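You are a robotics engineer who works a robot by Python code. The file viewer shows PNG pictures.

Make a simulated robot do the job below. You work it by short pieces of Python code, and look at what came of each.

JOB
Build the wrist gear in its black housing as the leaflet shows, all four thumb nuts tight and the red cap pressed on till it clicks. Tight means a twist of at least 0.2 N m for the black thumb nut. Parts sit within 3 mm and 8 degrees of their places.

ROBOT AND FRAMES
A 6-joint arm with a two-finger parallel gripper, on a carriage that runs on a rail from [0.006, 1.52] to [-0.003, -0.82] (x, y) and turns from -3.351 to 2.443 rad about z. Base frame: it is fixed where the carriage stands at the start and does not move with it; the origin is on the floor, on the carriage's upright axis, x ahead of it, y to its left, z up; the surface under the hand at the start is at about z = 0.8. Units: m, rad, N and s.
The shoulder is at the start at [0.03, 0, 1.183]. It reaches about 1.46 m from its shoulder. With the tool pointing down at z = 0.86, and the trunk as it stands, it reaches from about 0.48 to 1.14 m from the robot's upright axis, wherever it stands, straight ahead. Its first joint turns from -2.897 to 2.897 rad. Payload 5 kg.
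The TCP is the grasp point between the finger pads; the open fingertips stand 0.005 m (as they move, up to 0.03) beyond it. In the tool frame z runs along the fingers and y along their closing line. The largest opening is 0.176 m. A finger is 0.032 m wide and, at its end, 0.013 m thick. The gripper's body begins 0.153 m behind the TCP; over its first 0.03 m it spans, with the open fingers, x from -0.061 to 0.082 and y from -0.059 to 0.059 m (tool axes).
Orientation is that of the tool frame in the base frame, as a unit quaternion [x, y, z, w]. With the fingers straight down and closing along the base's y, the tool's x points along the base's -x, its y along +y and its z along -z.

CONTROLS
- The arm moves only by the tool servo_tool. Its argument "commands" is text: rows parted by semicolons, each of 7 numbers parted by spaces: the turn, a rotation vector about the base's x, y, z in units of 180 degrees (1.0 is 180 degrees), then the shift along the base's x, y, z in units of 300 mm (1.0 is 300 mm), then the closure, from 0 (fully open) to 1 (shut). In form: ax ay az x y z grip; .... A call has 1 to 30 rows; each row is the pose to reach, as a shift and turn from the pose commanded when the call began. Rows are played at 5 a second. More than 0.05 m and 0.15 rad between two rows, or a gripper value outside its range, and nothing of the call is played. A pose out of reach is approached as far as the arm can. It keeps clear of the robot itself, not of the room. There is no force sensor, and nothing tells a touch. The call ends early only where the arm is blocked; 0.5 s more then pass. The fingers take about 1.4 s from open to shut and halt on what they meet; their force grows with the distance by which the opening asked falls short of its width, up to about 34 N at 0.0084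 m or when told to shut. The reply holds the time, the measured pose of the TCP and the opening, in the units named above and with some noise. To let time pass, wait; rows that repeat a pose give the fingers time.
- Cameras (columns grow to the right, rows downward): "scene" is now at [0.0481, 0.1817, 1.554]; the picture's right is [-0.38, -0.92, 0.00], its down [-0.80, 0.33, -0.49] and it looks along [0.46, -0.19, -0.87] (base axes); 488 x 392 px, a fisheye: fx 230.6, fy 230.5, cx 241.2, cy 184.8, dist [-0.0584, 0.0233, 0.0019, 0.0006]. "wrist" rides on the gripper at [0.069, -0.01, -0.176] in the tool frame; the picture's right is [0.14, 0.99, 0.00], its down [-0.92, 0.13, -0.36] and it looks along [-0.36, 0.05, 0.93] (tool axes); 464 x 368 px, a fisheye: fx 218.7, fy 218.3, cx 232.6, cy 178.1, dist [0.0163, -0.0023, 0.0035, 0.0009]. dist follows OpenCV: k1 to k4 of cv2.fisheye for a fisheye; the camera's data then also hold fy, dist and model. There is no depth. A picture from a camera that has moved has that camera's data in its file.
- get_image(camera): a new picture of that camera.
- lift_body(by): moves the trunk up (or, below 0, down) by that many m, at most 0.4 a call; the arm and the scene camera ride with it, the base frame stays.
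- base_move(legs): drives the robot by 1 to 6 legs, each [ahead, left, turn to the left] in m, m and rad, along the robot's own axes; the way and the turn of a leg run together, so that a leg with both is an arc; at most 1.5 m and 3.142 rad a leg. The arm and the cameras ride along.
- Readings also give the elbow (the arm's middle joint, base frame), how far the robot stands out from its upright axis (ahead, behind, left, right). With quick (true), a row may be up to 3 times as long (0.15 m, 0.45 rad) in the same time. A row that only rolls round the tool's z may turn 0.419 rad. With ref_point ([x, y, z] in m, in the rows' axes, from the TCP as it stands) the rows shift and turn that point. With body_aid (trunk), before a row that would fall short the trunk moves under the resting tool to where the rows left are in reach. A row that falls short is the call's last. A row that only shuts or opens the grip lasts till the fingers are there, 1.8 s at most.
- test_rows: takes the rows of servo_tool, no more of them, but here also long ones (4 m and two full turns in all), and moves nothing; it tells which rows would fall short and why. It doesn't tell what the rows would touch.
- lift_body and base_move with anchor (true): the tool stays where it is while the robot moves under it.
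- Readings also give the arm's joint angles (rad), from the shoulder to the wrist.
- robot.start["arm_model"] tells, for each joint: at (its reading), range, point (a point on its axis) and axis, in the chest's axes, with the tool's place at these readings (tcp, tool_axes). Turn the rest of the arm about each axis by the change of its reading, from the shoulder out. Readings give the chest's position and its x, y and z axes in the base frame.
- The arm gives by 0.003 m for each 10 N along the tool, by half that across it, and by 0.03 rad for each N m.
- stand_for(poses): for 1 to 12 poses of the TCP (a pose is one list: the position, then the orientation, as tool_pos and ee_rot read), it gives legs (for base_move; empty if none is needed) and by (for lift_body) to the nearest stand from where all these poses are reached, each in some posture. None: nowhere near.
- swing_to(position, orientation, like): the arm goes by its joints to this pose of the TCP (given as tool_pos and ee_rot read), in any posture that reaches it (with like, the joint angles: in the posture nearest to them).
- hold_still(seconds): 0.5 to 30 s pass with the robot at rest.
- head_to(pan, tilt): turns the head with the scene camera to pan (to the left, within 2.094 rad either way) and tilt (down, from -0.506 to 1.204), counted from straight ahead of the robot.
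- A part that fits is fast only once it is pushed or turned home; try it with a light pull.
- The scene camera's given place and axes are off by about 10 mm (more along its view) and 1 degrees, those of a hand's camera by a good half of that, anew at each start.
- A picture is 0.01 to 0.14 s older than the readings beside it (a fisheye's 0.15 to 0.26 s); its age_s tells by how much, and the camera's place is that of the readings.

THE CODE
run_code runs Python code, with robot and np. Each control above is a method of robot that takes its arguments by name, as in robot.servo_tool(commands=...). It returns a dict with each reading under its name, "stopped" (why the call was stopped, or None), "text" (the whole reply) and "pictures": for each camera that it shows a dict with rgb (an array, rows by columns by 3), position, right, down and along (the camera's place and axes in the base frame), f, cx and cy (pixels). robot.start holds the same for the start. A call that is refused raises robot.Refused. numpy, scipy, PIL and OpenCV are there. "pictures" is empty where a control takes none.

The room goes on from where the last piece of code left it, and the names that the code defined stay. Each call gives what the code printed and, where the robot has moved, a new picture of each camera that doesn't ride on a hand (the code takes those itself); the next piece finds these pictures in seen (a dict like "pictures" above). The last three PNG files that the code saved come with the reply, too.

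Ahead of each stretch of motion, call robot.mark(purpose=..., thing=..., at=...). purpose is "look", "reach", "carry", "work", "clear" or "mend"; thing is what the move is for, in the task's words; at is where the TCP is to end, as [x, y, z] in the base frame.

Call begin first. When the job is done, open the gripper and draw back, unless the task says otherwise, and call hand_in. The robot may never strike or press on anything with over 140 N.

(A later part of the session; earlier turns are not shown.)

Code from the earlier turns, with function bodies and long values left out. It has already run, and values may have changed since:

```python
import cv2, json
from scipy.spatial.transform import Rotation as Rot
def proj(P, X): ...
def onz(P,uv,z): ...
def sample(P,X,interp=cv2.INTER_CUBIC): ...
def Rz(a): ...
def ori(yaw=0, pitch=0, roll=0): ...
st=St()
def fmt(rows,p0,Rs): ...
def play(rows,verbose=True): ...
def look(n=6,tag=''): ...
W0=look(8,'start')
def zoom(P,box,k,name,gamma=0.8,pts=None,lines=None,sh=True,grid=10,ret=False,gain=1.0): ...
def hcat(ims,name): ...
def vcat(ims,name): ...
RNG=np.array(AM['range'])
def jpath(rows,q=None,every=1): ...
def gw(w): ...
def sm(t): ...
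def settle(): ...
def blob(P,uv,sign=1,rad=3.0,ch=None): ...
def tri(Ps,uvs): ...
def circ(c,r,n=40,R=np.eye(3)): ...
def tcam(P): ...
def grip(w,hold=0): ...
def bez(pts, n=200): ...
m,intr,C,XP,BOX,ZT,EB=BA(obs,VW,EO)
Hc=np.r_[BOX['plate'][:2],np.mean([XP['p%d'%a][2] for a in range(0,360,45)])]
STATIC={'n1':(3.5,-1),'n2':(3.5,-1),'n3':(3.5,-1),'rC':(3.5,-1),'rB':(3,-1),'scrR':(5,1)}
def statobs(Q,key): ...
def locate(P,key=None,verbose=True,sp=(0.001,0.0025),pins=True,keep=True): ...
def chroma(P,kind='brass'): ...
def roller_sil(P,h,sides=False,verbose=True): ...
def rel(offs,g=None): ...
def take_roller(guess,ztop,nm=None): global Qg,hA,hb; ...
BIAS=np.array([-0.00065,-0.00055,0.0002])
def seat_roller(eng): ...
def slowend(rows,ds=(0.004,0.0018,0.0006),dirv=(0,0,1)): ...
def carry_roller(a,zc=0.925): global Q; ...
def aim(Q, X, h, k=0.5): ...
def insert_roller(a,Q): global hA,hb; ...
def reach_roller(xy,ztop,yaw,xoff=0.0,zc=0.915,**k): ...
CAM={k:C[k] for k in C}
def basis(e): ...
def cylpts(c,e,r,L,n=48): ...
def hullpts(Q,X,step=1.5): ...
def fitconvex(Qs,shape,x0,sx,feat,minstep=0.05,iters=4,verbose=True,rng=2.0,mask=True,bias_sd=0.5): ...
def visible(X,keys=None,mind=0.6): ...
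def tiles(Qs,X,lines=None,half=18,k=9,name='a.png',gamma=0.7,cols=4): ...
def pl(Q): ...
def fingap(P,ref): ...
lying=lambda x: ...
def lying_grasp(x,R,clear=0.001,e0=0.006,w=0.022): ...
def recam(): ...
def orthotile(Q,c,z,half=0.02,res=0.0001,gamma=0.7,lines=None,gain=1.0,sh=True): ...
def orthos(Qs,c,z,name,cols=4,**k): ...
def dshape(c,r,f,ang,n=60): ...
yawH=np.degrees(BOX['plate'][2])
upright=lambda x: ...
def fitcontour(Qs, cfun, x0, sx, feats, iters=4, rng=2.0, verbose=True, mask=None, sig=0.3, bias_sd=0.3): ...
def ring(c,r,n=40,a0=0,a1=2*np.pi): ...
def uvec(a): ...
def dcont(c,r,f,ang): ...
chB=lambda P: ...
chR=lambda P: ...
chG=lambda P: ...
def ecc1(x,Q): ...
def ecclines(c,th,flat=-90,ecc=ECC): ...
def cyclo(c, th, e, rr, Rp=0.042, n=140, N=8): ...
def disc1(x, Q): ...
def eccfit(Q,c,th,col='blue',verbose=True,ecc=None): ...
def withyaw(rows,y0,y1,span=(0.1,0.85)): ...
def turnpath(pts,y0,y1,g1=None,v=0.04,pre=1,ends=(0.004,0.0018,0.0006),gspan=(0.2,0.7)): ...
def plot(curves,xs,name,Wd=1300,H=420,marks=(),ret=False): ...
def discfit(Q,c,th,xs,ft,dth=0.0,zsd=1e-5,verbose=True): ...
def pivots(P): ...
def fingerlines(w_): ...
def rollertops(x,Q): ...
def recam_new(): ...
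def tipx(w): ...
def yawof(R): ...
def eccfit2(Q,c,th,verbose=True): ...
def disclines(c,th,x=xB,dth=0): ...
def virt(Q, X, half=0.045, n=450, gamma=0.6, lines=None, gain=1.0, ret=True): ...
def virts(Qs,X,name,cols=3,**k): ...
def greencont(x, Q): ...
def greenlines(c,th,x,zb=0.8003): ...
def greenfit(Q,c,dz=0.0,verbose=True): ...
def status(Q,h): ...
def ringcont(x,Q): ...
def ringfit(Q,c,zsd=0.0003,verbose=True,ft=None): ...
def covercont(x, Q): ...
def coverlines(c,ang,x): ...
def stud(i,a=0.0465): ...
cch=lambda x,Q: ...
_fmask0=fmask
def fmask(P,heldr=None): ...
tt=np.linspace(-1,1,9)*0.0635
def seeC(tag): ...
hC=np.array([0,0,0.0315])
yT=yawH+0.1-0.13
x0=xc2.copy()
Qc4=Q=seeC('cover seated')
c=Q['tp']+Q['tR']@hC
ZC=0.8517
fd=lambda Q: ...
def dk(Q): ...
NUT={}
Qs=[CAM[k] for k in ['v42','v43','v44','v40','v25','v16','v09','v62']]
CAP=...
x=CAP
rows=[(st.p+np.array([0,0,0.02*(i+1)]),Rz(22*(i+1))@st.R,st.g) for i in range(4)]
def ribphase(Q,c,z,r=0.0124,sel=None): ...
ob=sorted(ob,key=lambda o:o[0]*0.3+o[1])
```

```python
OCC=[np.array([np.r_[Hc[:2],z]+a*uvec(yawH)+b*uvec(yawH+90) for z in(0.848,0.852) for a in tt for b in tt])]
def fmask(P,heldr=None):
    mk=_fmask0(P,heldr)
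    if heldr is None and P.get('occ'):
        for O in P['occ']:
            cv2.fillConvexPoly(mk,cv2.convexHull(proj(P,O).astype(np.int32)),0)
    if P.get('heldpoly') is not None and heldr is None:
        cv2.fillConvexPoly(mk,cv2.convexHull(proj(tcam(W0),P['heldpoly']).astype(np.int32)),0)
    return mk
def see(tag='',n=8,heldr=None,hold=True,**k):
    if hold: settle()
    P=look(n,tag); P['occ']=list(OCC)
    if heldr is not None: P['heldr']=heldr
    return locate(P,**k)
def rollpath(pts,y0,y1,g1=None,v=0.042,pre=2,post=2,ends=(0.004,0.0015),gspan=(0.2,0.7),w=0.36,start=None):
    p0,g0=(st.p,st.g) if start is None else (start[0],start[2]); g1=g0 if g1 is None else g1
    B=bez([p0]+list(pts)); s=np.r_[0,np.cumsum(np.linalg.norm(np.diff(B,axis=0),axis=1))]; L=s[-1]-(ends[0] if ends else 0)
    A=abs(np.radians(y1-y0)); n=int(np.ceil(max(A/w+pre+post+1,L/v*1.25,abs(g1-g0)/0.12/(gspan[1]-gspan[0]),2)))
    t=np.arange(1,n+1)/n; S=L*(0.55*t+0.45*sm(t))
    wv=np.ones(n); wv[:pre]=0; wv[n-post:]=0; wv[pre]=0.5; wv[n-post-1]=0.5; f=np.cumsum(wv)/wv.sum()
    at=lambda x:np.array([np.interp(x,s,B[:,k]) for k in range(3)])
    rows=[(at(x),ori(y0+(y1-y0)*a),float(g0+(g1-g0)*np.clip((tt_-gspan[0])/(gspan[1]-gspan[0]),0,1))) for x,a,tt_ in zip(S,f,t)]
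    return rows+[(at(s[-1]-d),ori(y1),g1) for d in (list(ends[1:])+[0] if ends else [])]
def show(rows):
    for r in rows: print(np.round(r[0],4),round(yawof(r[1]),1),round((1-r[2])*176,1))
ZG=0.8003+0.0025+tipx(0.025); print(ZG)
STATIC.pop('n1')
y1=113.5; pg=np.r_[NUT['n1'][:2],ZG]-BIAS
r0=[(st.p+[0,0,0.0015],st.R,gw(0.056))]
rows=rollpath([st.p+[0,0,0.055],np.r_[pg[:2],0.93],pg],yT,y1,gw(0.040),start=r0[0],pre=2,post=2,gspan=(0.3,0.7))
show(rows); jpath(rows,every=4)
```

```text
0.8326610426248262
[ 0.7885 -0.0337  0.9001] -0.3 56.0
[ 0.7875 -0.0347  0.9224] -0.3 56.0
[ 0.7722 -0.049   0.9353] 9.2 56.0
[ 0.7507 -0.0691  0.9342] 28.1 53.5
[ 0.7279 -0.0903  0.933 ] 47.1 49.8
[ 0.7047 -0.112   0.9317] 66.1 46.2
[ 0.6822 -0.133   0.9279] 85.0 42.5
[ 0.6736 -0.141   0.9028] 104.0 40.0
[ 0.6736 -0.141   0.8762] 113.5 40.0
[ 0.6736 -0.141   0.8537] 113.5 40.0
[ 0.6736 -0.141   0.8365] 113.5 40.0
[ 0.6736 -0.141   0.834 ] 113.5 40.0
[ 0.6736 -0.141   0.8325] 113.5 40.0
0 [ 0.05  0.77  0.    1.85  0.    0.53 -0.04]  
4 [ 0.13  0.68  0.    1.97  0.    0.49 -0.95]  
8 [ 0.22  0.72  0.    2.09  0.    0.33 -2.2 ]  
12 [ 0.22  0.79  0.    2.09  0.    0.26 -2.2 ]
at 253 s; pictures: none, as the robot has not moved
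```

```python
robot.mark(purpose='clear',thing='grey cover',at=list(map(float,rows[1][0])))
play(r0)
robot.mark(purpose='reach',thing='black thumb nut',at=list(map(float,pg)))
try: play(rows)
except robot.Refused as e: print('REFUSED',e)
Qn0=Q=see('nut1 open',heldr=0.014)
x=NUT['n1']
print(np.round((np.r_[x[:2],0.8003]-Q['tp'])@Q['tR']*1e3,2))
zoom(Q,(0,0,464,368),2.5,'a.png',lines=[proj(Q,l) for l in [circ(np.r_[x[:2],x[3]],x[4]),circ(np.r_[x[:2],x[3]],0.0033)]],grid=0)
```

```text
t 253.8 pos [0.7875, -0.035, 0.8847] err mm [-1.  -1.3  1.9] rot err [-0.   -0.11 -0.13] w 0.0563 stopped None
REFUSED row 3 steps farther than a row can; nothing moved
loc v88 true-cmd [-0.59 -1.29  0.7 ] [ 0.1  -0.06  0.  ] true-read [ 0.43 -0.   -1.3 ] sd [0.15 0.14 0.27] edges 103 0.12 pts 5 0.09
[ 114.41 -107.34   82.9 ]
at 254 s; pictures: scene, a.png
```

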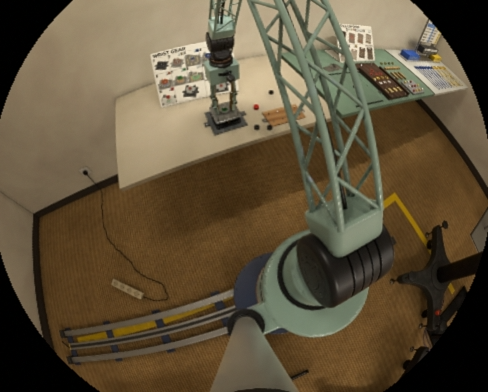

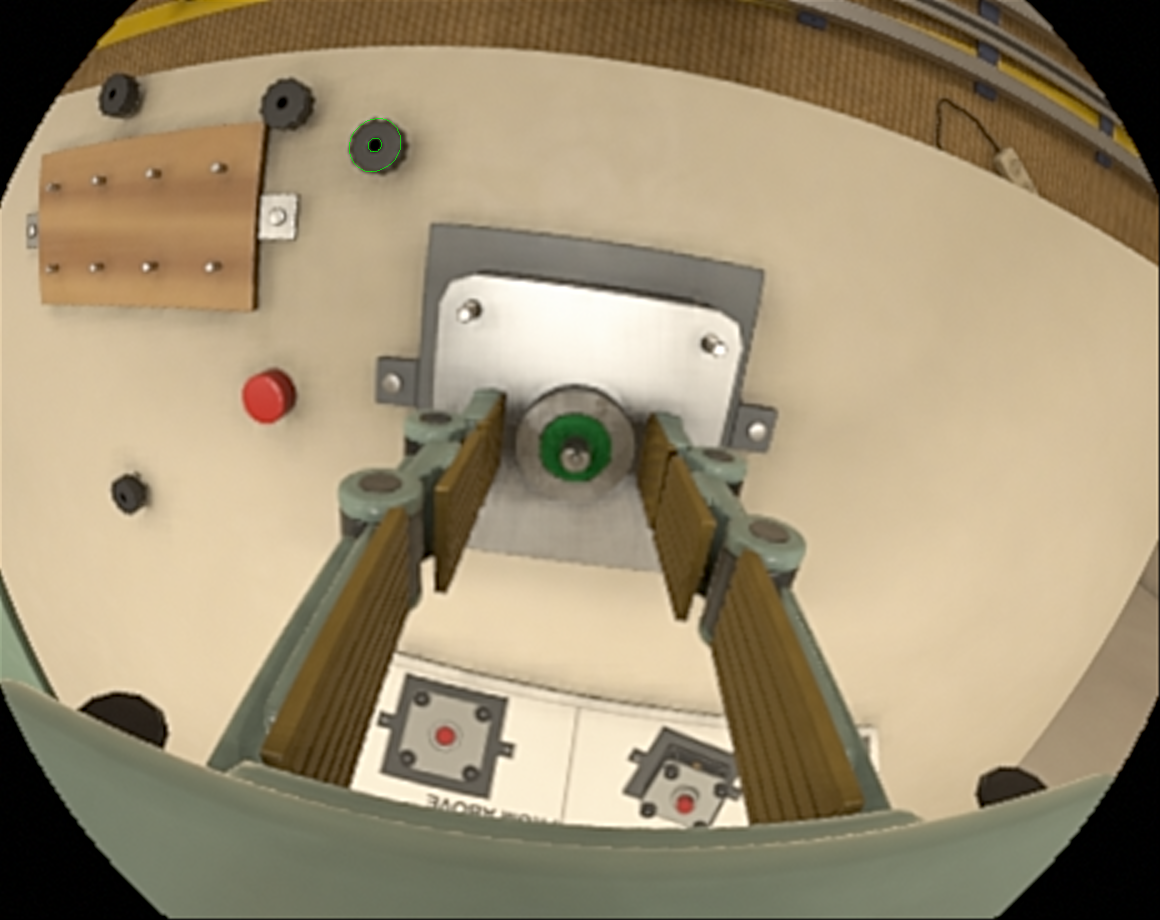

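```python
y1=83.5
rows=rollpath([st.p+[0,0,0.055],np.r_[pg[:2],0.93],pg],yT,y1,gw(0.040),pre=1,post=1,gspan=(0.3,0.7),w=0.145)
show(rows)
play(rows)
Qn0=Q=see('nut1 open',heldr=0.014)
x=NUT['n1']
print(np.round((np.r_[x[:2],0.8003]-Q['tp'])@Q['tR']*1e3,2))
zoom(Q,(0,0,464,368),2.5,'a.png',lines=[proj(Q,l) for l in [circ(np.r_[x[:2],x[3]],x[4]),circ(np.r_[x[:2],x[3]],0.0033)]],grid=0)
```

```text
[ 0.7885 -0.0337  0.896 ] -0.3 56.0
[ 0.7885 -0.0337  0.9125] 3.5 56.0
[ 0.7844 -0.0375  0.9306] 11.1 56.0
[ 0.7698 -0.0512  0.9365] 18.7 56.0
[ 0.7528 -0.0671  0.9354] 26.3 53.7
[ 0.7349 -0.0838  0.9342] 34.0 50.9
[ 0.7167 -0.1008  0.9329] 41.6 48.0
[ 0.6984 -0.1179  0.9317] 49.2 45.1
[ 0.681  -0.1341  0.9272] 56.8 42.3
[ 0.6737 -0.1409  0.9072] 64.4 40.0
[ 0.6736 -0.141   0.8855] 72.1 40.0
[ 0.6736 -0.141   0.8662] 79.7 40.0
[ 0.6736 -0.141   0.8496] 83.5 40.0
[ 0.6736 -0.141   0.8365] 83.5 40.0
[ 0.6736 -0.141   0.834 ] 83.5 40.0
[ 0.6736 -0.141   0.8325] 83.5 40.0
t 258.0 pos [0.6725, -0.1401, 0.8327] err mm [-1.1  0.9  0.2] rot err [-0.08  0.09  0.01] w 0.0402 stopped None
loc v89 true-cmd [-0.72 -0.58 -0.79] [-0.05  0.1   0.14] true-read [ 0.32 -1.36 -1.03] sd [0.15 0.21 0.43] edges 61 0.07 pts 2 0.52
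[-0.07 -0.12 31.37]
at 258 s; pictures: scene, a.png
```

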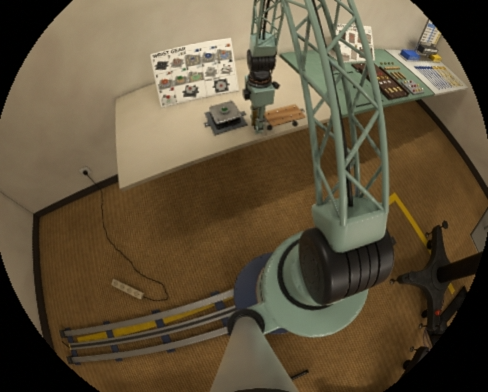

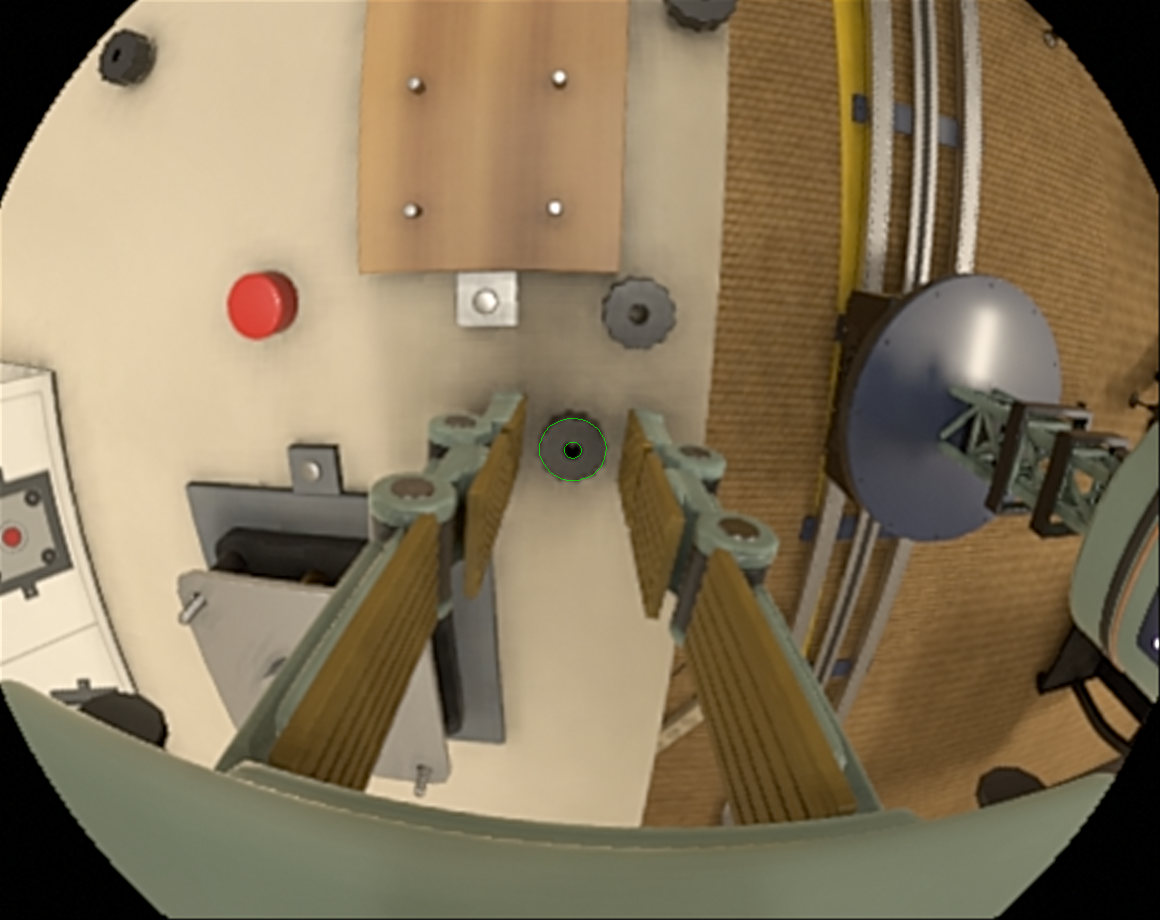

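```python
grip(0.016,1)
Qn1=Q=see('nut1 gripped',heldr=0.014)
def nuthand(Q,zt=None,verbose=True):
    # centre of the nut's hole in tool axes, taking its top at tool z = zt
    T=tcam(W0); T={**T,'rgb':Q['rgb']}
    uv=blob(T,proj(T,np.array([0,0,zt])),-1,5.5,0); h=onz(T,uv,zt)
    if verbose: print('hole uv',np.round(uv,2),'tool mm',np.round(h*1e3,2))
    return h
zt=(Q['tp'][2]-0.8153); print('zt',zt,Q['meas'][2])
h=nuthand(Q,0.0168)
T=tcam(W0)
zoom(Q,(200,150,260,210),14,'a.png',lines=[proj(T,l) for l in [circ(h,0.0127),circ(h,0.0033),circ(h+[0,0,0.015],0.0127)]],gamma=0.55)
```

```text
t 259.4 pos [0.6726, -0.1402, 0.8327] err mm [-1.   0.8  0.2] rot err [-0.08  0.09  0.01] w 0.0267 stopped None
loc v90 true-cmd [-0.68 -0.57 -0.88] [-0.05  0.09  0.14] true-read [ 0.36 -1.36 -1.12] sd [0.16 0.22 0.45] edges 57 0.06 pts 2 0.5
zt 0.016277184859024074 0.0267
hole uv [229.09 180.58] tool mm [-0.75 -0.06 16.8 ]
at 260 s; pictures: scene, a.png
```

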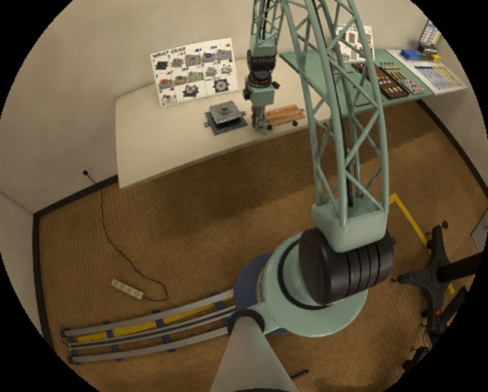

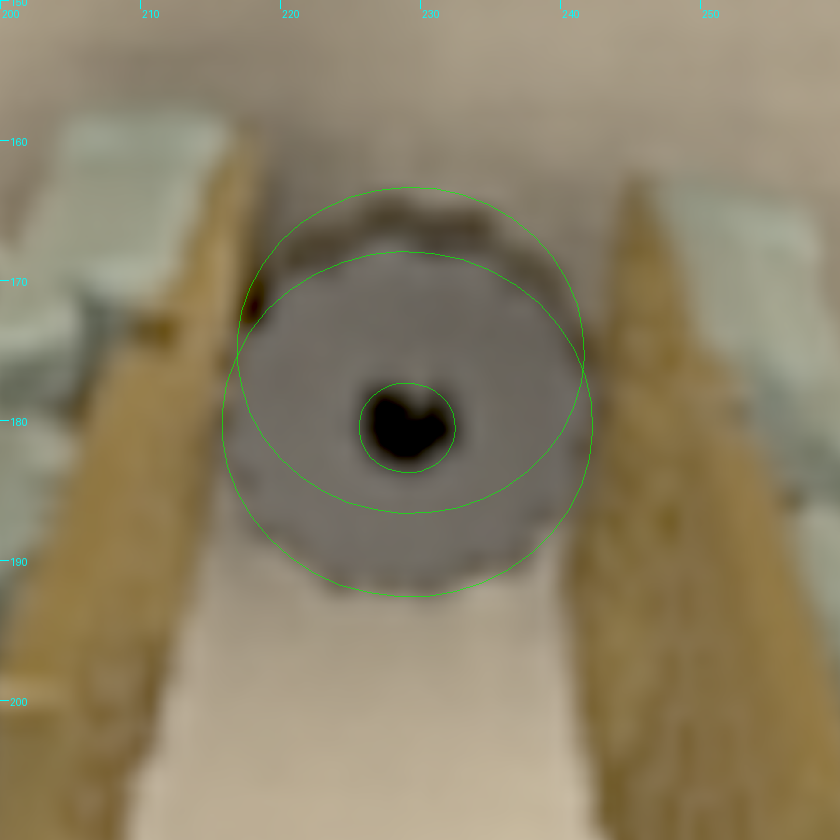

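```python
hN=np.array([-0.0003,0,0.032])
def S(i,z): return np.r_[stud(i,0.04667)[:2],z]
y2=160
ph=S(2,0.8725)-ori(y2)@hN-BIAS
robot.mark(purpose='carry',thing='black thumb nut',at=list(map(float,S(2,0.886))))
r0=[(st.p+[0,0,0.003],st.R,st.g)]
rows=r0+rollpath([np.r_[st.p[:2],0.915],np.r_[ph[:2],0.922],ph],y1,y2,pre=1,post=1,w=0.145,start=r0[0],ends=(0.003,0.001))
show(rows); q=jpath(rows,every=6)
play(rows)
Qn2=Q=see('nut1 over stud',heldr=0.014)
h=nuthand(Q,0.0168)
c=Q['tp']+Q['tR']@hN; print('err',np.round((c-S(2,0.869))*1e3,2),st.last['joint angles'])
zoom(Q,(0,0,464,368),2.5,'a.png',lines=[proj(Q,circ(S(i,0.869),0.003)) for i in range(4)],grid=0)
```

```text
[ 0.6736 -0.141   0.8355] 83.5 16.0
[ 0.6736 -0.141   0.8441] 83.5 16.0
[ 0.6736 -0.141   0.8552] 87.3 16.0
[ 0.6736 -0.141   0.8682] 95.0 16.0
[ 0.6736 -0.141   0.8826] 102.6 16.0
[ 0.6743 -0.1404  0.8981] 110.3 16.0
[ 0.6804 -0.135   0.9116] 117.9 16.0
[ 0.6918 -0.1248  0.9168] 125.6 16.0
[ 0.7038 -0.114   0.9181] 133.2 16.0
[ 0.7154 -0.1037  0.9193] 140.9 16.0
[ 0.7261 -0.0941  0.9204] 148.5 16.0
[ 0.7358 -0.0855  0.9214] 156.2 16.0
[ 0.7418 -0.08    0.916 ] 160.0 16.0
[ 0.742  -0.0799  0.9073] 160.0 16.0
[ 0.742  -0.0799  0.9053] 160.0 16.0
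[ 0.742  -0.0799  0.9043] 160.0 16.0
0 [ 0.22  0.79  0.    2.09  0.    0.27 -1.67]  
6 [ 0.21  0.68  0.    2.07  0.    0.4  -2.26]  
12 [ 0.11  0.71  0.    1.95  0.    0.48 -2.91]  
15 [ 0.11  0.73  0.    1.95  0.    0.46 -2.91]  
t 263.4 pos [0.7434, -0.0797, 0.9037] err mm [ 1.4  0.2 -0.6] rot err [ 0.13  0.09 -0.39] w 0.0267 stopped None
loc v91 true-cmd [ 0.13 -0.15 -0.79] [ 0.2   0.2  -0.33] true-read [-1.22 -0.39 -0.49] sd [0.27 0.18 0.39] edges 128 0.09 pts 2 0.43
hole uv [231.45 181.33] tool mm [-1.2   2.28 16.8 ]
err [0.67 0.51 2.52] [0.112, 0.73, 0.0, 1.95, 0.005, 0.464, -2.904]
at 264 s; pictures: scene, a.png
```

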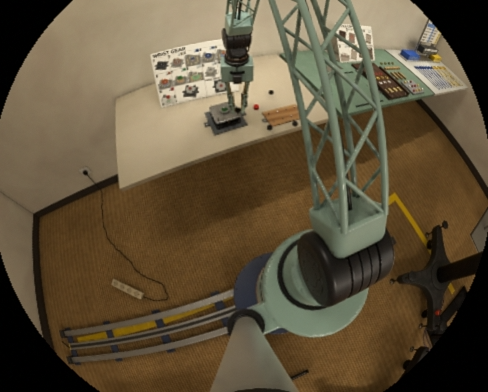

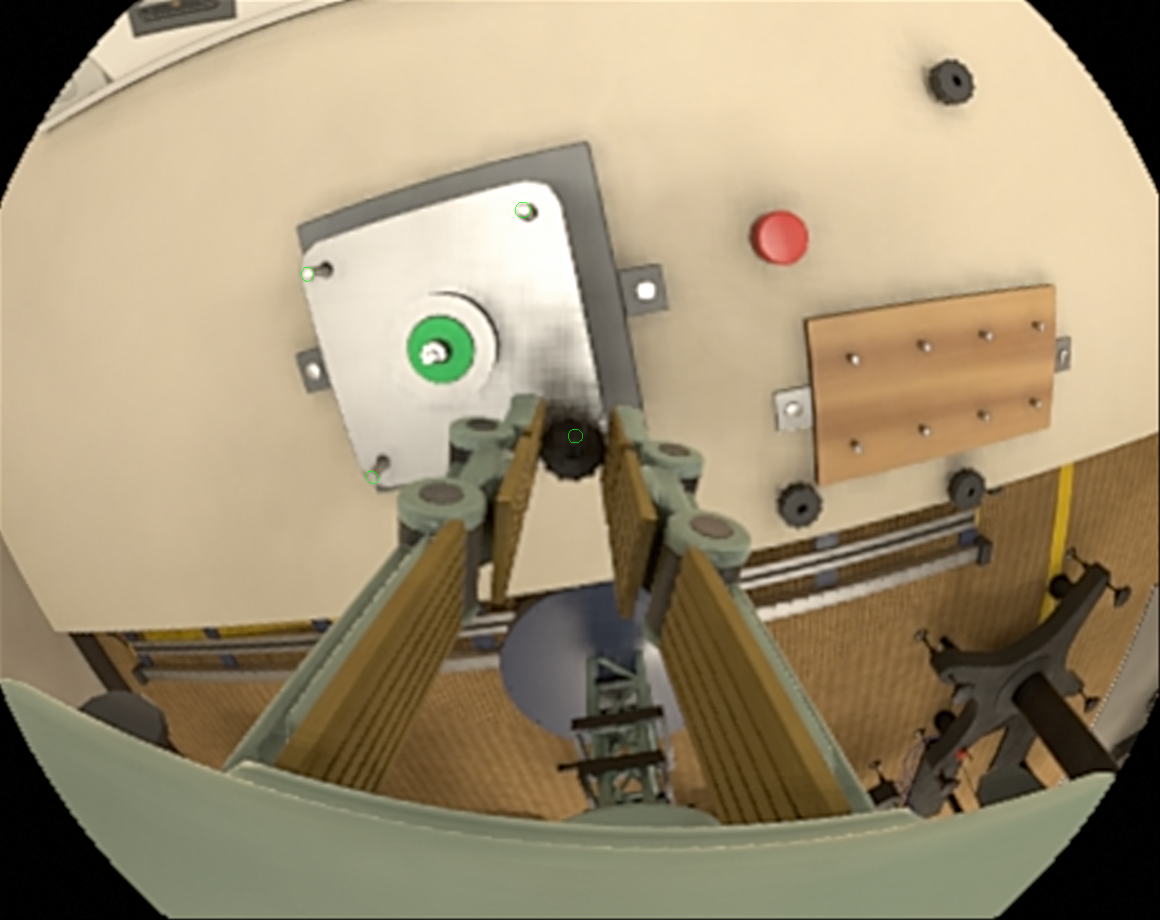

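```python
Q=Qn2; h=np.array([-0.0003,0,0.0168])
L=[proj(T,l) for l in [circ(h,0.013),circ(h,0.0033),circ(h+[0,0,0.011],0.013)]]
hcat([zoom(Q,(205,155,255,205),11,'',lines=L,gamma=0.5,ret=True,gain=2),zoom(Qn1,(205,155,255,205),11,'',lines=L,gamma=0.55,ret=True)],'a.png')
hcat([virt(Q,S(i,0.86),half=0.015,n=380,gamma=1.3,lines=[circ(S(i,0.869),0.0024),circ(S(i,ZC),0.00364)]) for i in (0,1,3)],'b.png')
```

```text
at 264 s; pictures: a.png, b.png
```

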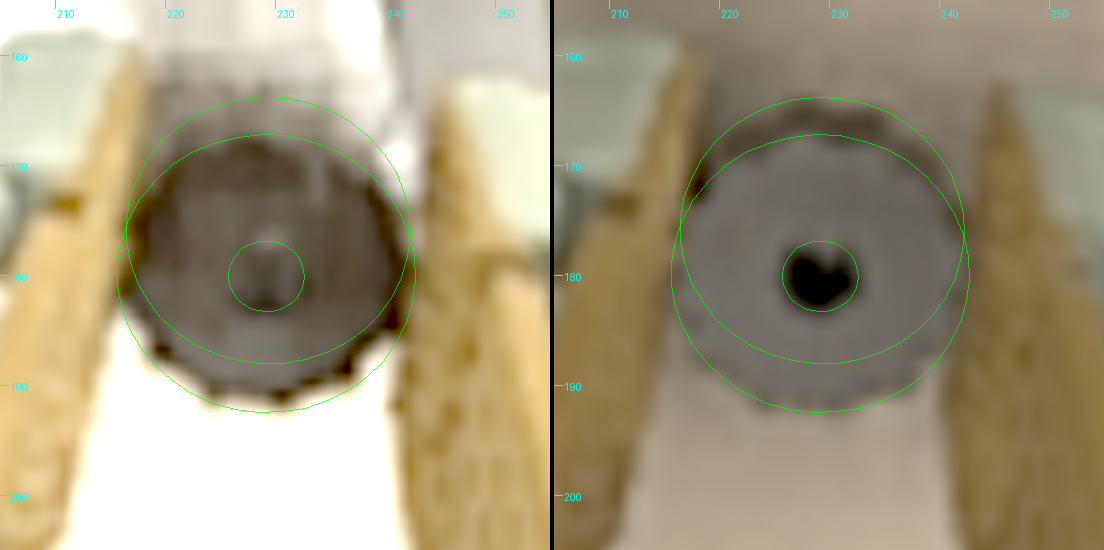

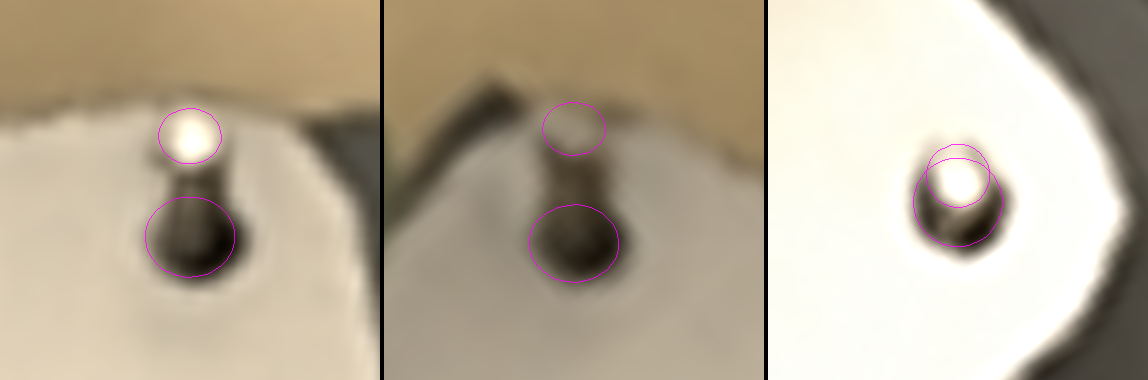

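```python
hN=np.array([-0.0001,0,0.032])
d=aim(Qn2,S(2,0.87),hN,0.6); d[2]=0; print(d*1e3)
rel([d+[0,0,-0.0012],d+[0,0,-0.003],d+[0,0,-0.005],d+[0,0,-0.007]])
Qn3=Q=see('nut1 entering',heldr=0.014)
def nstat(Q,i):
    c=Q['tp']+Q['tR']@hN; print('off',np.round((c-S(i,0))[:2]*1e3,2),'bottom above cover mm',round((c[2]-ZC)*1e3,2),'give',round((Q['tp']-st.p)[2]*1e3,2),'read give',round((Q['meas'][0]-st.p)[2]*1e3,2),'yaw lag',round(float(np.degrees(Rot.from_matrix(Q['tR']@st.R.T).as_rotvec()[2])),2),'w',Q['meas'][2])
nstat(Q,2)
hcat([zoom(Q,(205,155,255,205),11,'',lines=L,gamma=0.5,ret=True,gain=2),zoom(Qn2,(205,155,255,205),11,'',lines=L,gamma=0.5,ret=True,gain=2)],'a.png')
```

```text
[-0.54544778 -0.28226903  0.        ]
t 265.0 pos [0.7402, -0.0793, 0.8976] err mm [-1.2  0.9  0.3] rot err [ 0.13  0.09 -0.39] w 0.0267 stopped None
loc v92 true-cmd [-0.46 -0.19 -0.01] [ 0.15  0.16 -0.32] true-read [ 0.75 -1.21 -0.11] sd [0.26 0.17 0.37] edges 127 0.08 pts 2 0.3
off [-0.26  0.09] bottom above cover mm 13.59 give -0.01 read give 0.1 yaw lag -0.32 w 0.0267
at 266 s; pictures: scene, a.png
```

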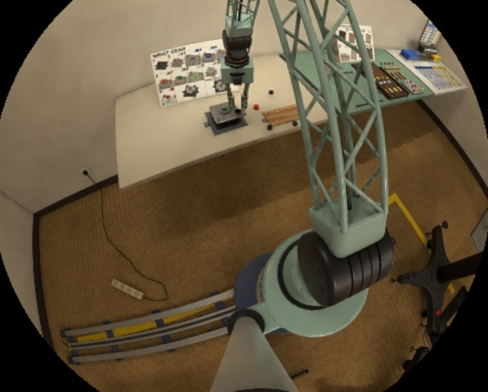

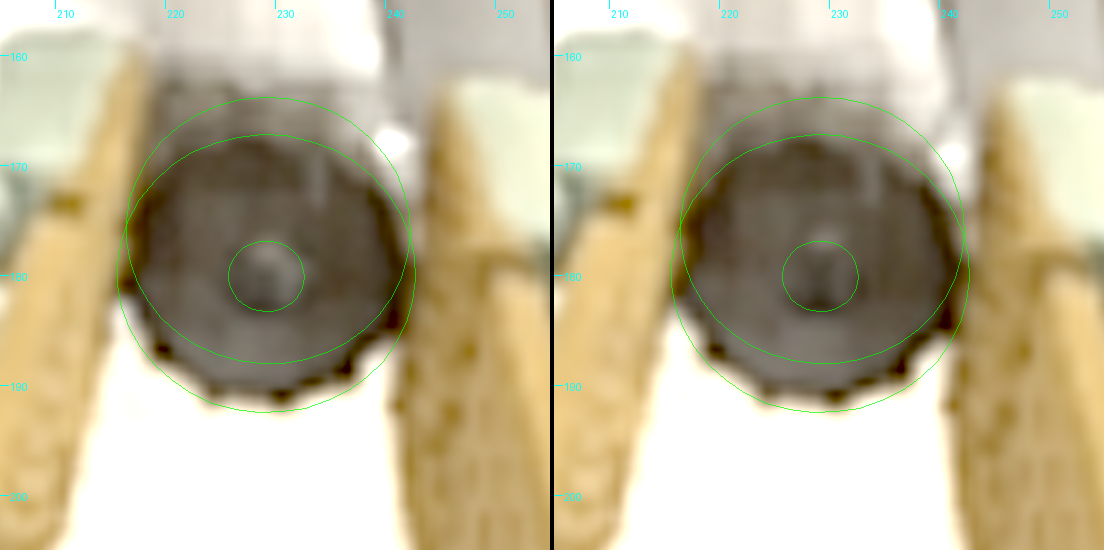

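```python
rel([[0,0,-0.002],[0,0,-0.0042],[0,0,-0.006]])
Qn4=Q=see('nut1 lower',heldr=0.014); nstat(Q,2)
hcat([zoom(Q,(205,155,255,205),11,'',lines=L,gamma=0.5,ret=True,gain=2),zoom(Qn3,(205,155,255,205),11,'',lines=L,gamma=0.5,ret=True,gain=2)],'a.png')
```

```text
t 266.4 pos [0.7416, -0.0802, 0.8912] err mm [ 0.2  0.  -0.1] rot err [ 0.13  0.09 -0.39] w 0.0267 stopped None
loc v93 true-cmd [-0.32 -0.27  0.69] [ 0.19  0.24 -0.34] true-read [-0.51 -0.29  0.59] sd [0.25 0.16 0.37] edges 125 0.09 pts 2 0.41
off [-0.16  0.04] bottom above cover mm 8.29 give 0.69 read give 0.1 yaw lag -0.34 w 0.0267
at 267 s; pictures: scene, a.png
```

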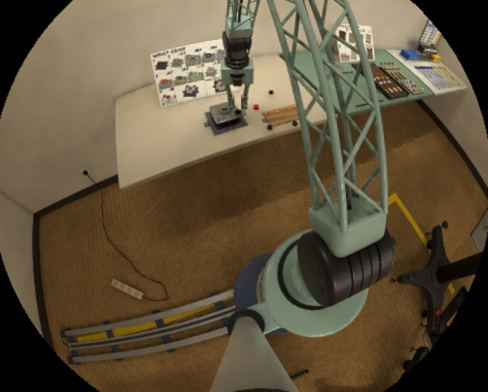

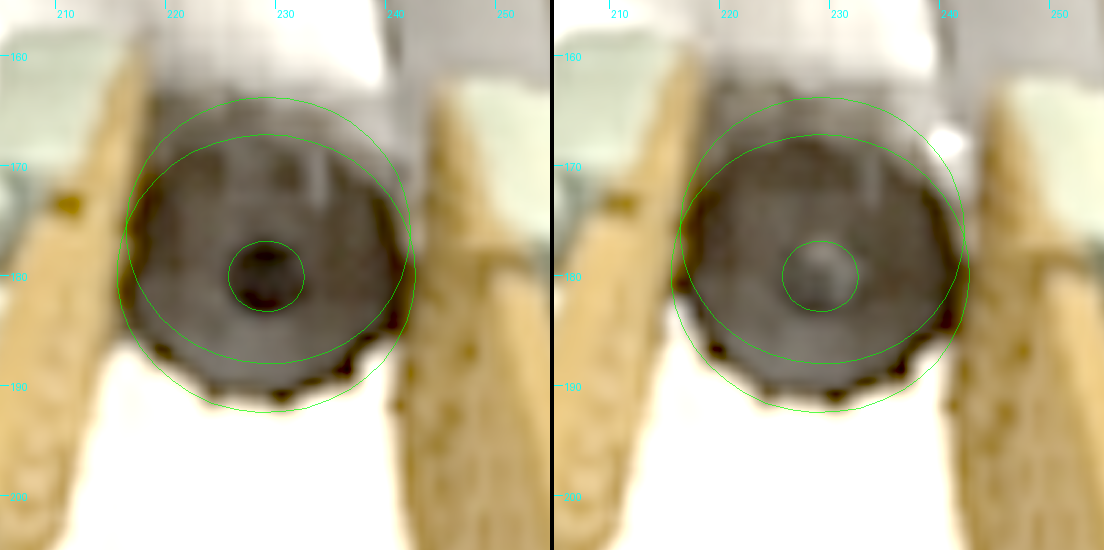

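```python
rel([[0,0,-0.002],[0,0,-0.0035],[0,0,-0.0045]])
Qn5=Q=see('nut1 lower2',heldr=0.014); nstat(Q,2)
hcat([zoom(Q,(205,155,255,205),11,'',lines=L,gamma=0.5,ret=True,gain=2),zoom(Qn4,(205,155,255,205),11,'',lines=L,gamma=0.5,ret=True,gain=2)],'a.png')
```

```text
t 267.5 pos [0.7414, -0.0796, 0.8879] err mm [-0.   0.6  1.1] rot err [ 0.07 -0.25  0.08] w 0.0267 stopped None
loc v94 true-cmd [ 0.08 -0.32  1.63] [ 0.13 -0.08  0.07] true-read [ 0.08 -0.94  0.53] sd [0.25 0.17 0.4 ] edges 120 0.08 pts 1 0.57
off [ 0.42 -0.04] bottom above cover mm 4.73 give 1.63 read give 1.1 yaw lag 0.07 w 0.0267
at 268 s; pictures: scene, a.png
```

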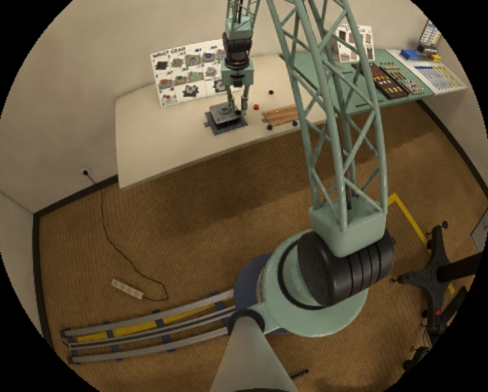

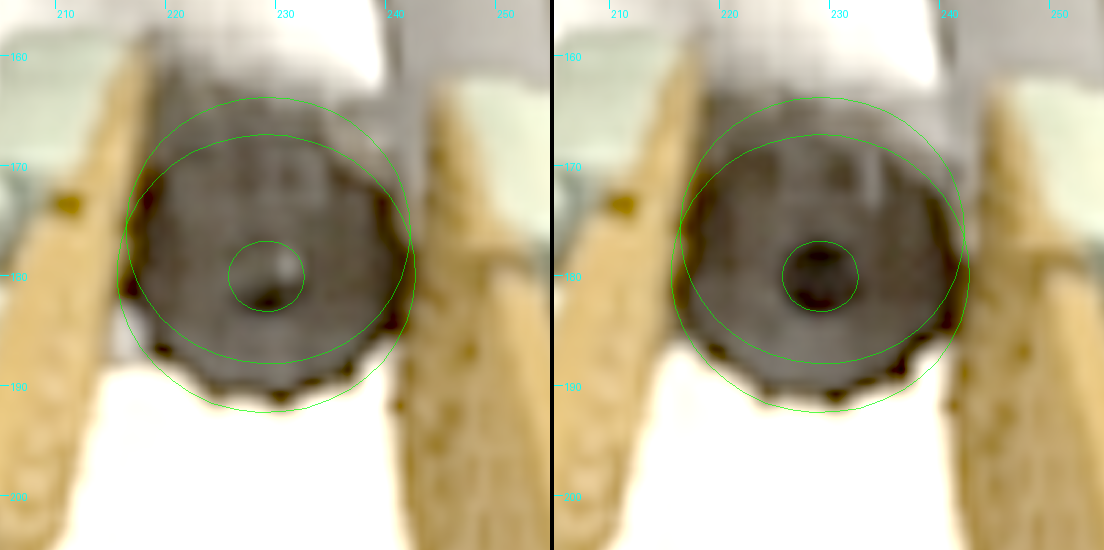

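```python
st.yaw=160.0
def screw(y1,dz,w=20.0,pure=False,verbose=True):
    y0=st.yaw; A=abs(y1-y0); n=int(np.ceil(A/w))+1
    wv=np.ones(n); wv[0]=0.5; wv[-1]=0.5; f=np.cumsum(wv)/wv.sum(); p0=st.p.copy()
    rows=[(p0+[0,0,dz*a],ori(y0+(y1-y0)*a),st.g) for a in f]
    r=play(rows,verbose); st.yaw=y1; return r
robot.mark(purpose='work',thing='black thumb nut',at=list(map(float,st.p-[0,0,0.004])))
try: screw(40,-0.001)
except robot.Refused as e: print('REFUSED',e)
Qn6=Q=see('nut1 turn1',heldr=0.014); nstat(Q,2); print(st.last['joint angles'])
hcat([zoom(Q,(205,155,255,205),11,'',lines=L,gamma=0.5,ret=True,gain=2),zoom(Qn5,(205,155,255,205),11,'',lines=L,gamma=0.5,ret=True,gain=2)],'a.png')
```

```text
t 270.0 pos [0.7411, -0.0797, 0.8874] err mm [-0.3  0.5  1.6] rot err [ 0.19 -0.18 -0.12] w 0.0267 stopped None
loc v95 true-cmd [-0.54  0.02  1.78] [ 0.11 -0.1  -0.21] true-read [-0.13 -0.5   0.18] sd [0.23 0.23 0.54] edges 66 0.08 pts 2 0.51
off [-0.02  0.31] bottom above cover mm 3.88 give 1.78 read give 1.6 yaw lag -0.21 w 0.0267
[0.113, 0.749, 0.0, 1.957, 0.005, 0.433, -0.812]
at 271 s; pictures: scene, a.png
```

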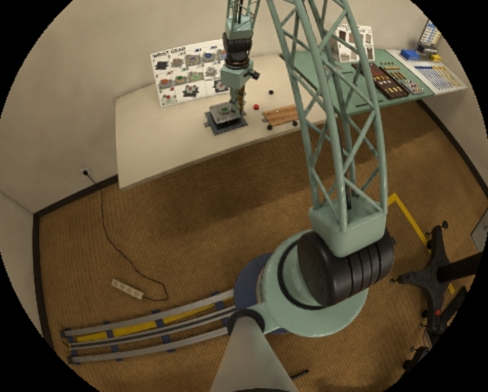

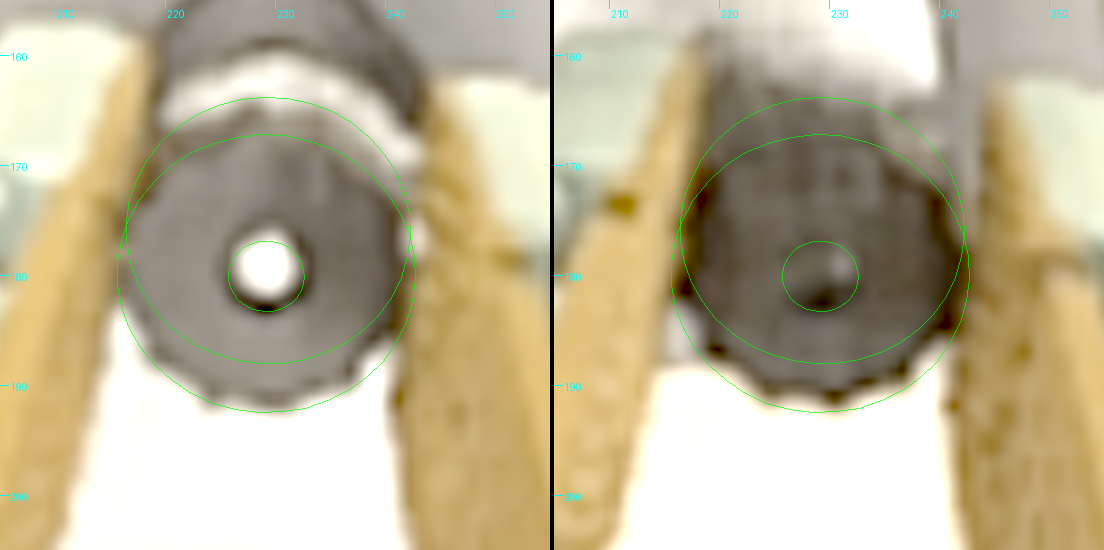

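```python
screw(-170,-0.0011)
Qn7=Q=see('nut1 turn2',heldr=0.014); nstat(Q,2); print(st.last['joint angles'])
hcat([zoom(Q,(205,155,255,205),11,'',lines=L,gamma=0.5,ret=True,gain=2),zoom(Qn6,(205,155,255,205),11,'',lines=L,gamma=0.5,ret=True,gain=2)],'a.png')
```

```text
t 273.5 pos [0.7408, -0.0805, 0.8868] err mm [-0.6 -0.3  2.1] rot err [-0.24  0.09 -0.02] w 0.0267 stopped None
loc v96 true-cmd [ 0.06 -0.22  2.2 ] [-0.2   0.07 -0.13] true-read [0.66 0.06 0.1 ] sd [0.24 0.16 0.51] edges 103 0.05 pts 1 0.45
off [ 0.31 -0.19] bottom above cover mm 3.2 give 2.2 read give 2.1 yaw lag -0.13 w 0.0267
[0.112, 0.75, 0.0, 1.953, -0.005, 0.438, 2.862]
at 274 s; pictures: scene, a.png
```

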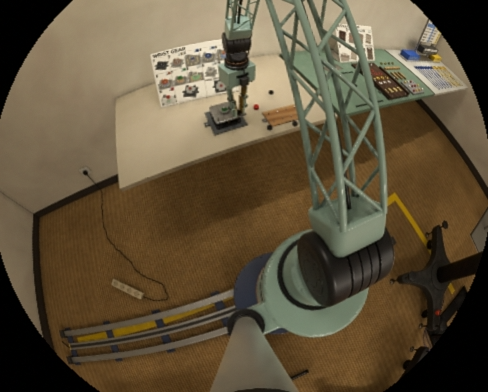

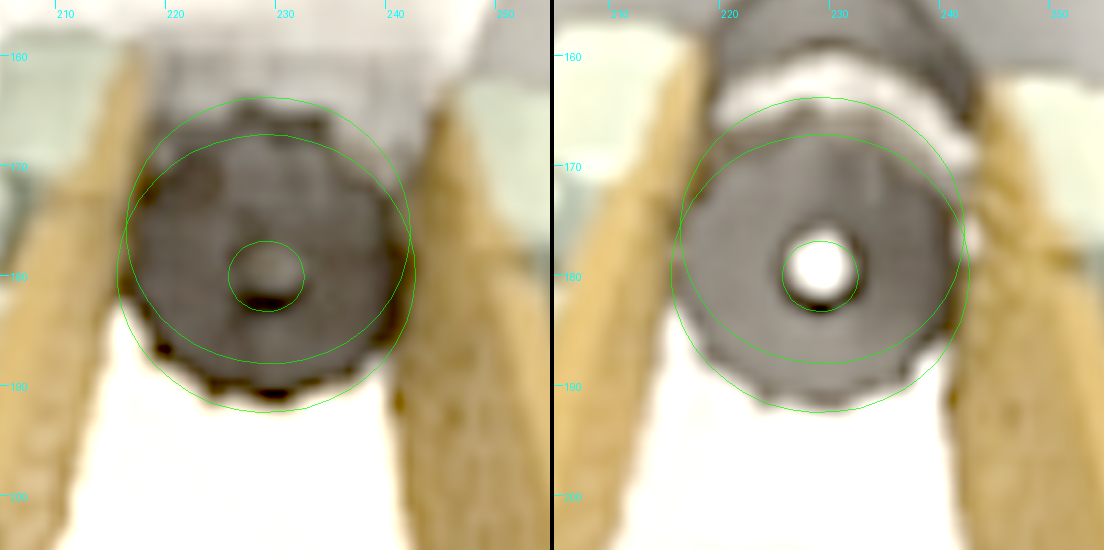

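```python
def rewind(y1,z,wopen=0.035,w=23.0):
    p=np.r_[st.p[:2],z]; y0=st.yaw
    play([(p,st.R,gw(wopen))]*2,False)
    A=abs(y1-y0); n=int(np.ceil(A/w))+1
    wv=np.ones(n); wv[0]=0.5; wv[-1]=0.5; f=np.cumsum(wv)/wv.sum()
    r=play([(p,ori(y0+(y1-y0)*a),st.g) for a in f]); st.yaw=y1; return r
rewind(160,0.8862)
grip(0.016,1)
Qn8=Q=see('nut1 regrip',heldr=0.014); nstat(Q,2)
screw(-170,-0.0012,w=23)
Qn9=Q=see('nut1 stroke2',heldr=0.014); nstat(Q,2); print(st.last['joint angles'])
hcat([zoom(Q,(205,155,255,205),11,'',lines=L,gamma=0.5,ret=True,gain=2),zoom(Qn8,(205,155,255,205),11,'',lines=L,gamma=0.5,ret=True,gain=2)],'a.png')
```

```text
t 279.1 pos [0.7399, -0.081, 0.8844] err mm [-1.5 -0.8 -1.8] rot err [-0.09  0.13 -0.04] w 0.0344 stopped None
t 279.8 pos [0.7402, -0.0809, 0.8852] err mm [-1.2 -0.7 -1. ] rot err [0.   0.   0.08] w 0.0252 stopped None
loc v97 true-cmd [-0.26 -0.28 -0.48] [0.1  0.16 0.09] true-read [0.94 0.4  0.62] sd [0.24 0.16 0.39] edges 124 0.09 pts 1 0.42
off [-0.05 -0.03] bottom above cover mm 2.02 give -0.48 read give -1.1 yaw lag 0.09 w 0.0252
t 284.6 pos [0.7394, -0.0806, 0.8843] err mm [-2.  -0.4 -0.7] rot err [ 0.02 -0.23 -0.02] w 0.0247 stopped None
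loc v98 true-cmd [-0.38 -0.36 -0.53] [ 0.05 -0.13 -0.02] true-read [1.62 0.02 0.17] sd [0.24 0.15 0.51] edges 101 0.07 pts 1 0.37
off [-0.02 -0.18] bottom above cover mm 0.77 give -0.53 read give -0.7 yaw lag -0.02 w 0.0247
[0.113, 0.752, 0.0, 1.958, 0.003, 0.426, 2.852]
at 285 s; pictures: scene, a.png
```

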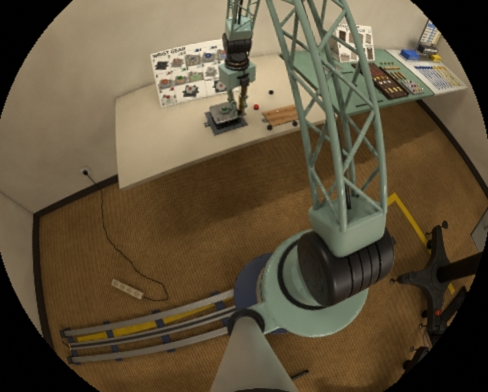

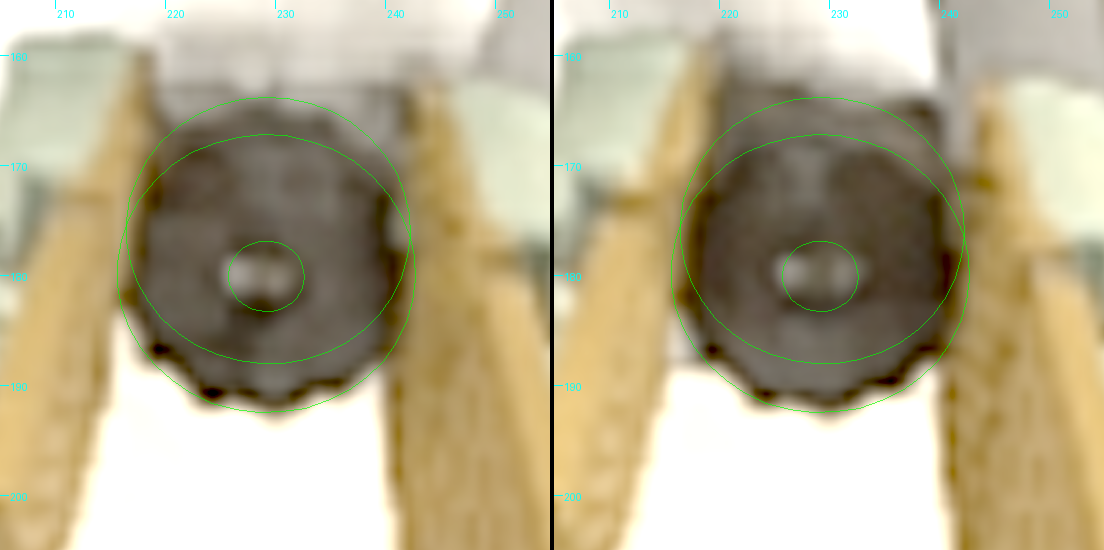

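```python
def lag(r=None):
    r=r or st.last
    return float(np.degrees(Rot.from_matrix(Rot.from_quat(r['ee_rot']).as_matrix()@st.R.T).as_rotvec()[2]))
rewind(160,0.8858)
grip(0.016,1)
Qn10=Q=see('nut1 regrip2',heldr=0.014); nstat(Q,2)
for y in (50,-60,-170):
    r=screw(y,-0.0004,w=23); print(y,'lag',round(lag(),2))
    if r['stopped'] or lag()>0.6: break
Qn11=Q=see('nut1 stroke3',heldr=0.014); nstat(Q,2); print(st.last['joint angles'])
hcat([zoom(Q,(205,155,255,205),11,'',lines=L,gamma=0.5,ret=True,gain=2),zoom(Qn10,(205,155,255,205),11,'',lines=L,gamma=0.5,ret=True,gain=2)],'a.png')
```

```text
t 290.2 pos [0.7398, -0.0809, 0.8859] err mm [-1.6 -0.7  0.1] rot err [-0.04 -0.23  0.19] w 0.0346 stopped None
t 290.9 pos [0.74, -0.0805, 0.8856] err mm [-1.4 -0.3 -0.2] rot err [-0.15 -0.21 -0.04] w 0.0268 stopped None
loc v99 true-cmd [-0.39 -0.27  0.33] [ 0.08 -0.01 -0.02] true-read [1.01 0.11 0.53] sd [0.24 0.17 0.4 ] edges 120 0.09 pts 1 0.42
off [-0.1  -0.03] bottom above cover mm 2.43 give 0.33 read give -0.2 yaw lag -0.02 w 0.0268
t 293.2 pos [0.7412, -0.0804, 0.8847] err mm [-0.2 -0.2 -0.7] rot err [-0.21 -0.1   0.31] w 0.0268 stopped None
50 lag 0.31
t 295.0 pos [0.7412, -0.0808, 0.8844] err mm [-0.2 -0.6 -0.6] rot err [-0.26  0.02 -0.16] w 0.0268 stopped None
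-60 lag -0.16
t 296.7 pos [0.7411, -0.0802, 0.8856] err mm [-0.3  0.   1. ] rot err [ 0.11  0.01 -0.13] w 0.0268 stopped None
-170 lag -0.13
loc v100 true-cmd [-0.5  -0.41  0.61] [ 0.09  0.02 -0.16] true-read [-0.19 -0.43 -0.39] sd [0.24 0.15 0.49] edges 105 0.07 pts 1 0.28
off [-0.22 -0.21] bottom above cover mm 1.51 give 0.61 read give 1.0 yaw lag -0.16 w 0.0268
[0.113, 0.752, 0.0, 1.957, 0.003, 0.431, 2.854]
at 297 s; pictures: scene, a.png
```

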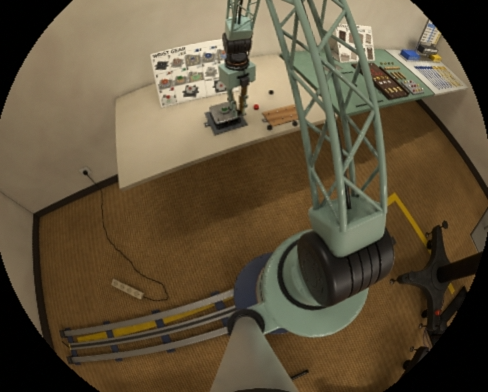

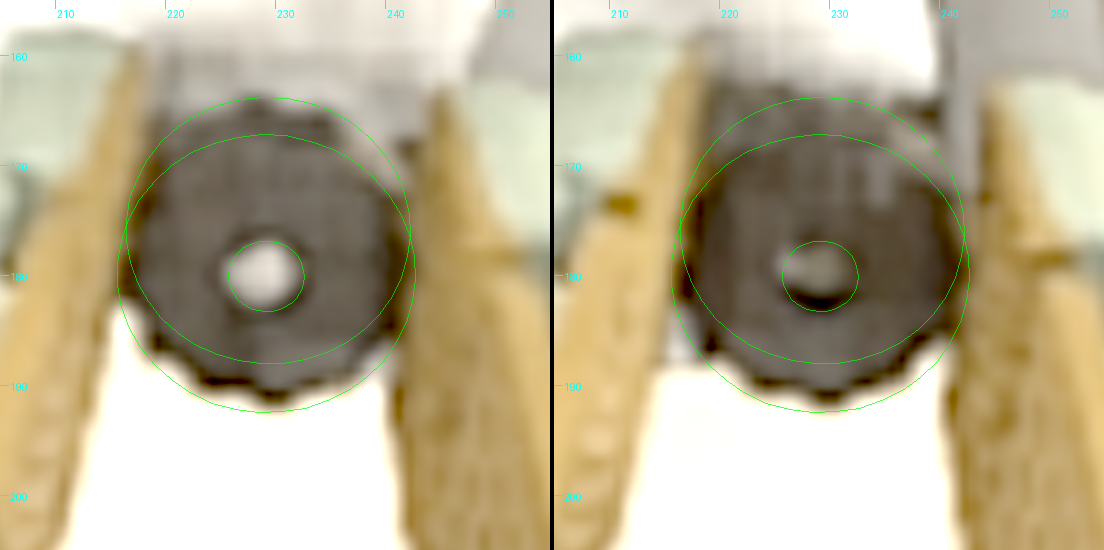

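```python
rewind(160,0.8853)
grip(0.016,1)
Qn12=Q=see('nut1 regrip3',heldr=0.014); nstat(Q,2)
for y in (95,30,-35,-100,-170):
    r=screw(y,-0.0002,w=23); print(y,'lag',round(lag(),2))
    if r['stopped'] or lag()>0.6: break
Qn13=Q=see('nut1 stroke4',heldr=0.014); nstat(Q,2); print(st.last['joint angles'])
hcat([zoom(Q,(205,155,255,205),11,'',lines=L,gamma=0.5,ret=True,gain=2),zoom(Qn12,(205,155,255,205),11,'',lines=L,gamma=0.5,ret=True,gain=2)],'a.png')
```

```text
t 302.2 pos [0.741, -0.0808, 0.8856] err mm [-0.4 -0.6  0.3] rot err [-0.13 -0.09  0.42] w 0.0351 stopped None
t 303.1 pos [0.7403, -0.0803, 0.8845] err mm [-1.1 -0.1 -0.8] rot err [-0.13 -0.09  0.08] w 0.0268 stopped None
loc v101 true-cmd [-0.58 -0.13 -0.38] [-0.    0.04 -0.02] true-read [ 0.53 -0.05  0.42] sd [0.24 0.16 0.38] edges 122 0.08 pts 1 0.47
off [-0.31  0.07] bottom above cover mm 1.22 give -0.38 read give -0.8 yaw lag -0.02 w 0.0268
t 304.9 pos [0.7406, -0.08, 0.8844] err mm [-0.8  0.2 -0.7] rot err [ 0.17 -0.15 -0.38] w 0.0268 stopped None
95 lag -0.38
t 306.1 pos [0.7416, -0.0794, 0.8856] err mm [0.2 0.8 0.7] rot err [-0.05 -0.25  0.13] w 0.0268 stopped None
30 lag 0.13
t 307.7 pos [0.7416, -0.0798, 0.8853] err mm [0.2 0.4 0.6] rot err [ 0.11 -0.03 -0.02] w 0.0268 stopped None
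-35 lag -0.02
t 309.6 pos [0.7412, -0.0799, 0.8852] err mm [-0.2  0.3  0.7] rot err [-0.18 -0.15  0.18] w 0.0268 stopped None
-100 lag 0.18
t 311.0 pos [0.7413, -0.0798, 0.8837] err mm [-0.1  0.4 -0.6] rot err [-0.11 -0.01 -0.13] w 0.0268 stopped None
-170 lag -0.13
loc v102 true-cmd [-0.61 -0.37 -0.37] [ 0.01  0.09 -0.15] true-read [-0.51 -0.79  0.33] sd [0.24 0.16 0.53] edges 100 0.08 pts 1 0.35
off [-0.37 -0.22] bottom above cover mm 0.23 give -0.37 read give -0.7 yaw lag -0.15 w 0.0268
[0.112, 0.754, 0.0, 1.957, 0.0, 0.433, 2.855]
at 311 s; pictures: scene, a.png
```

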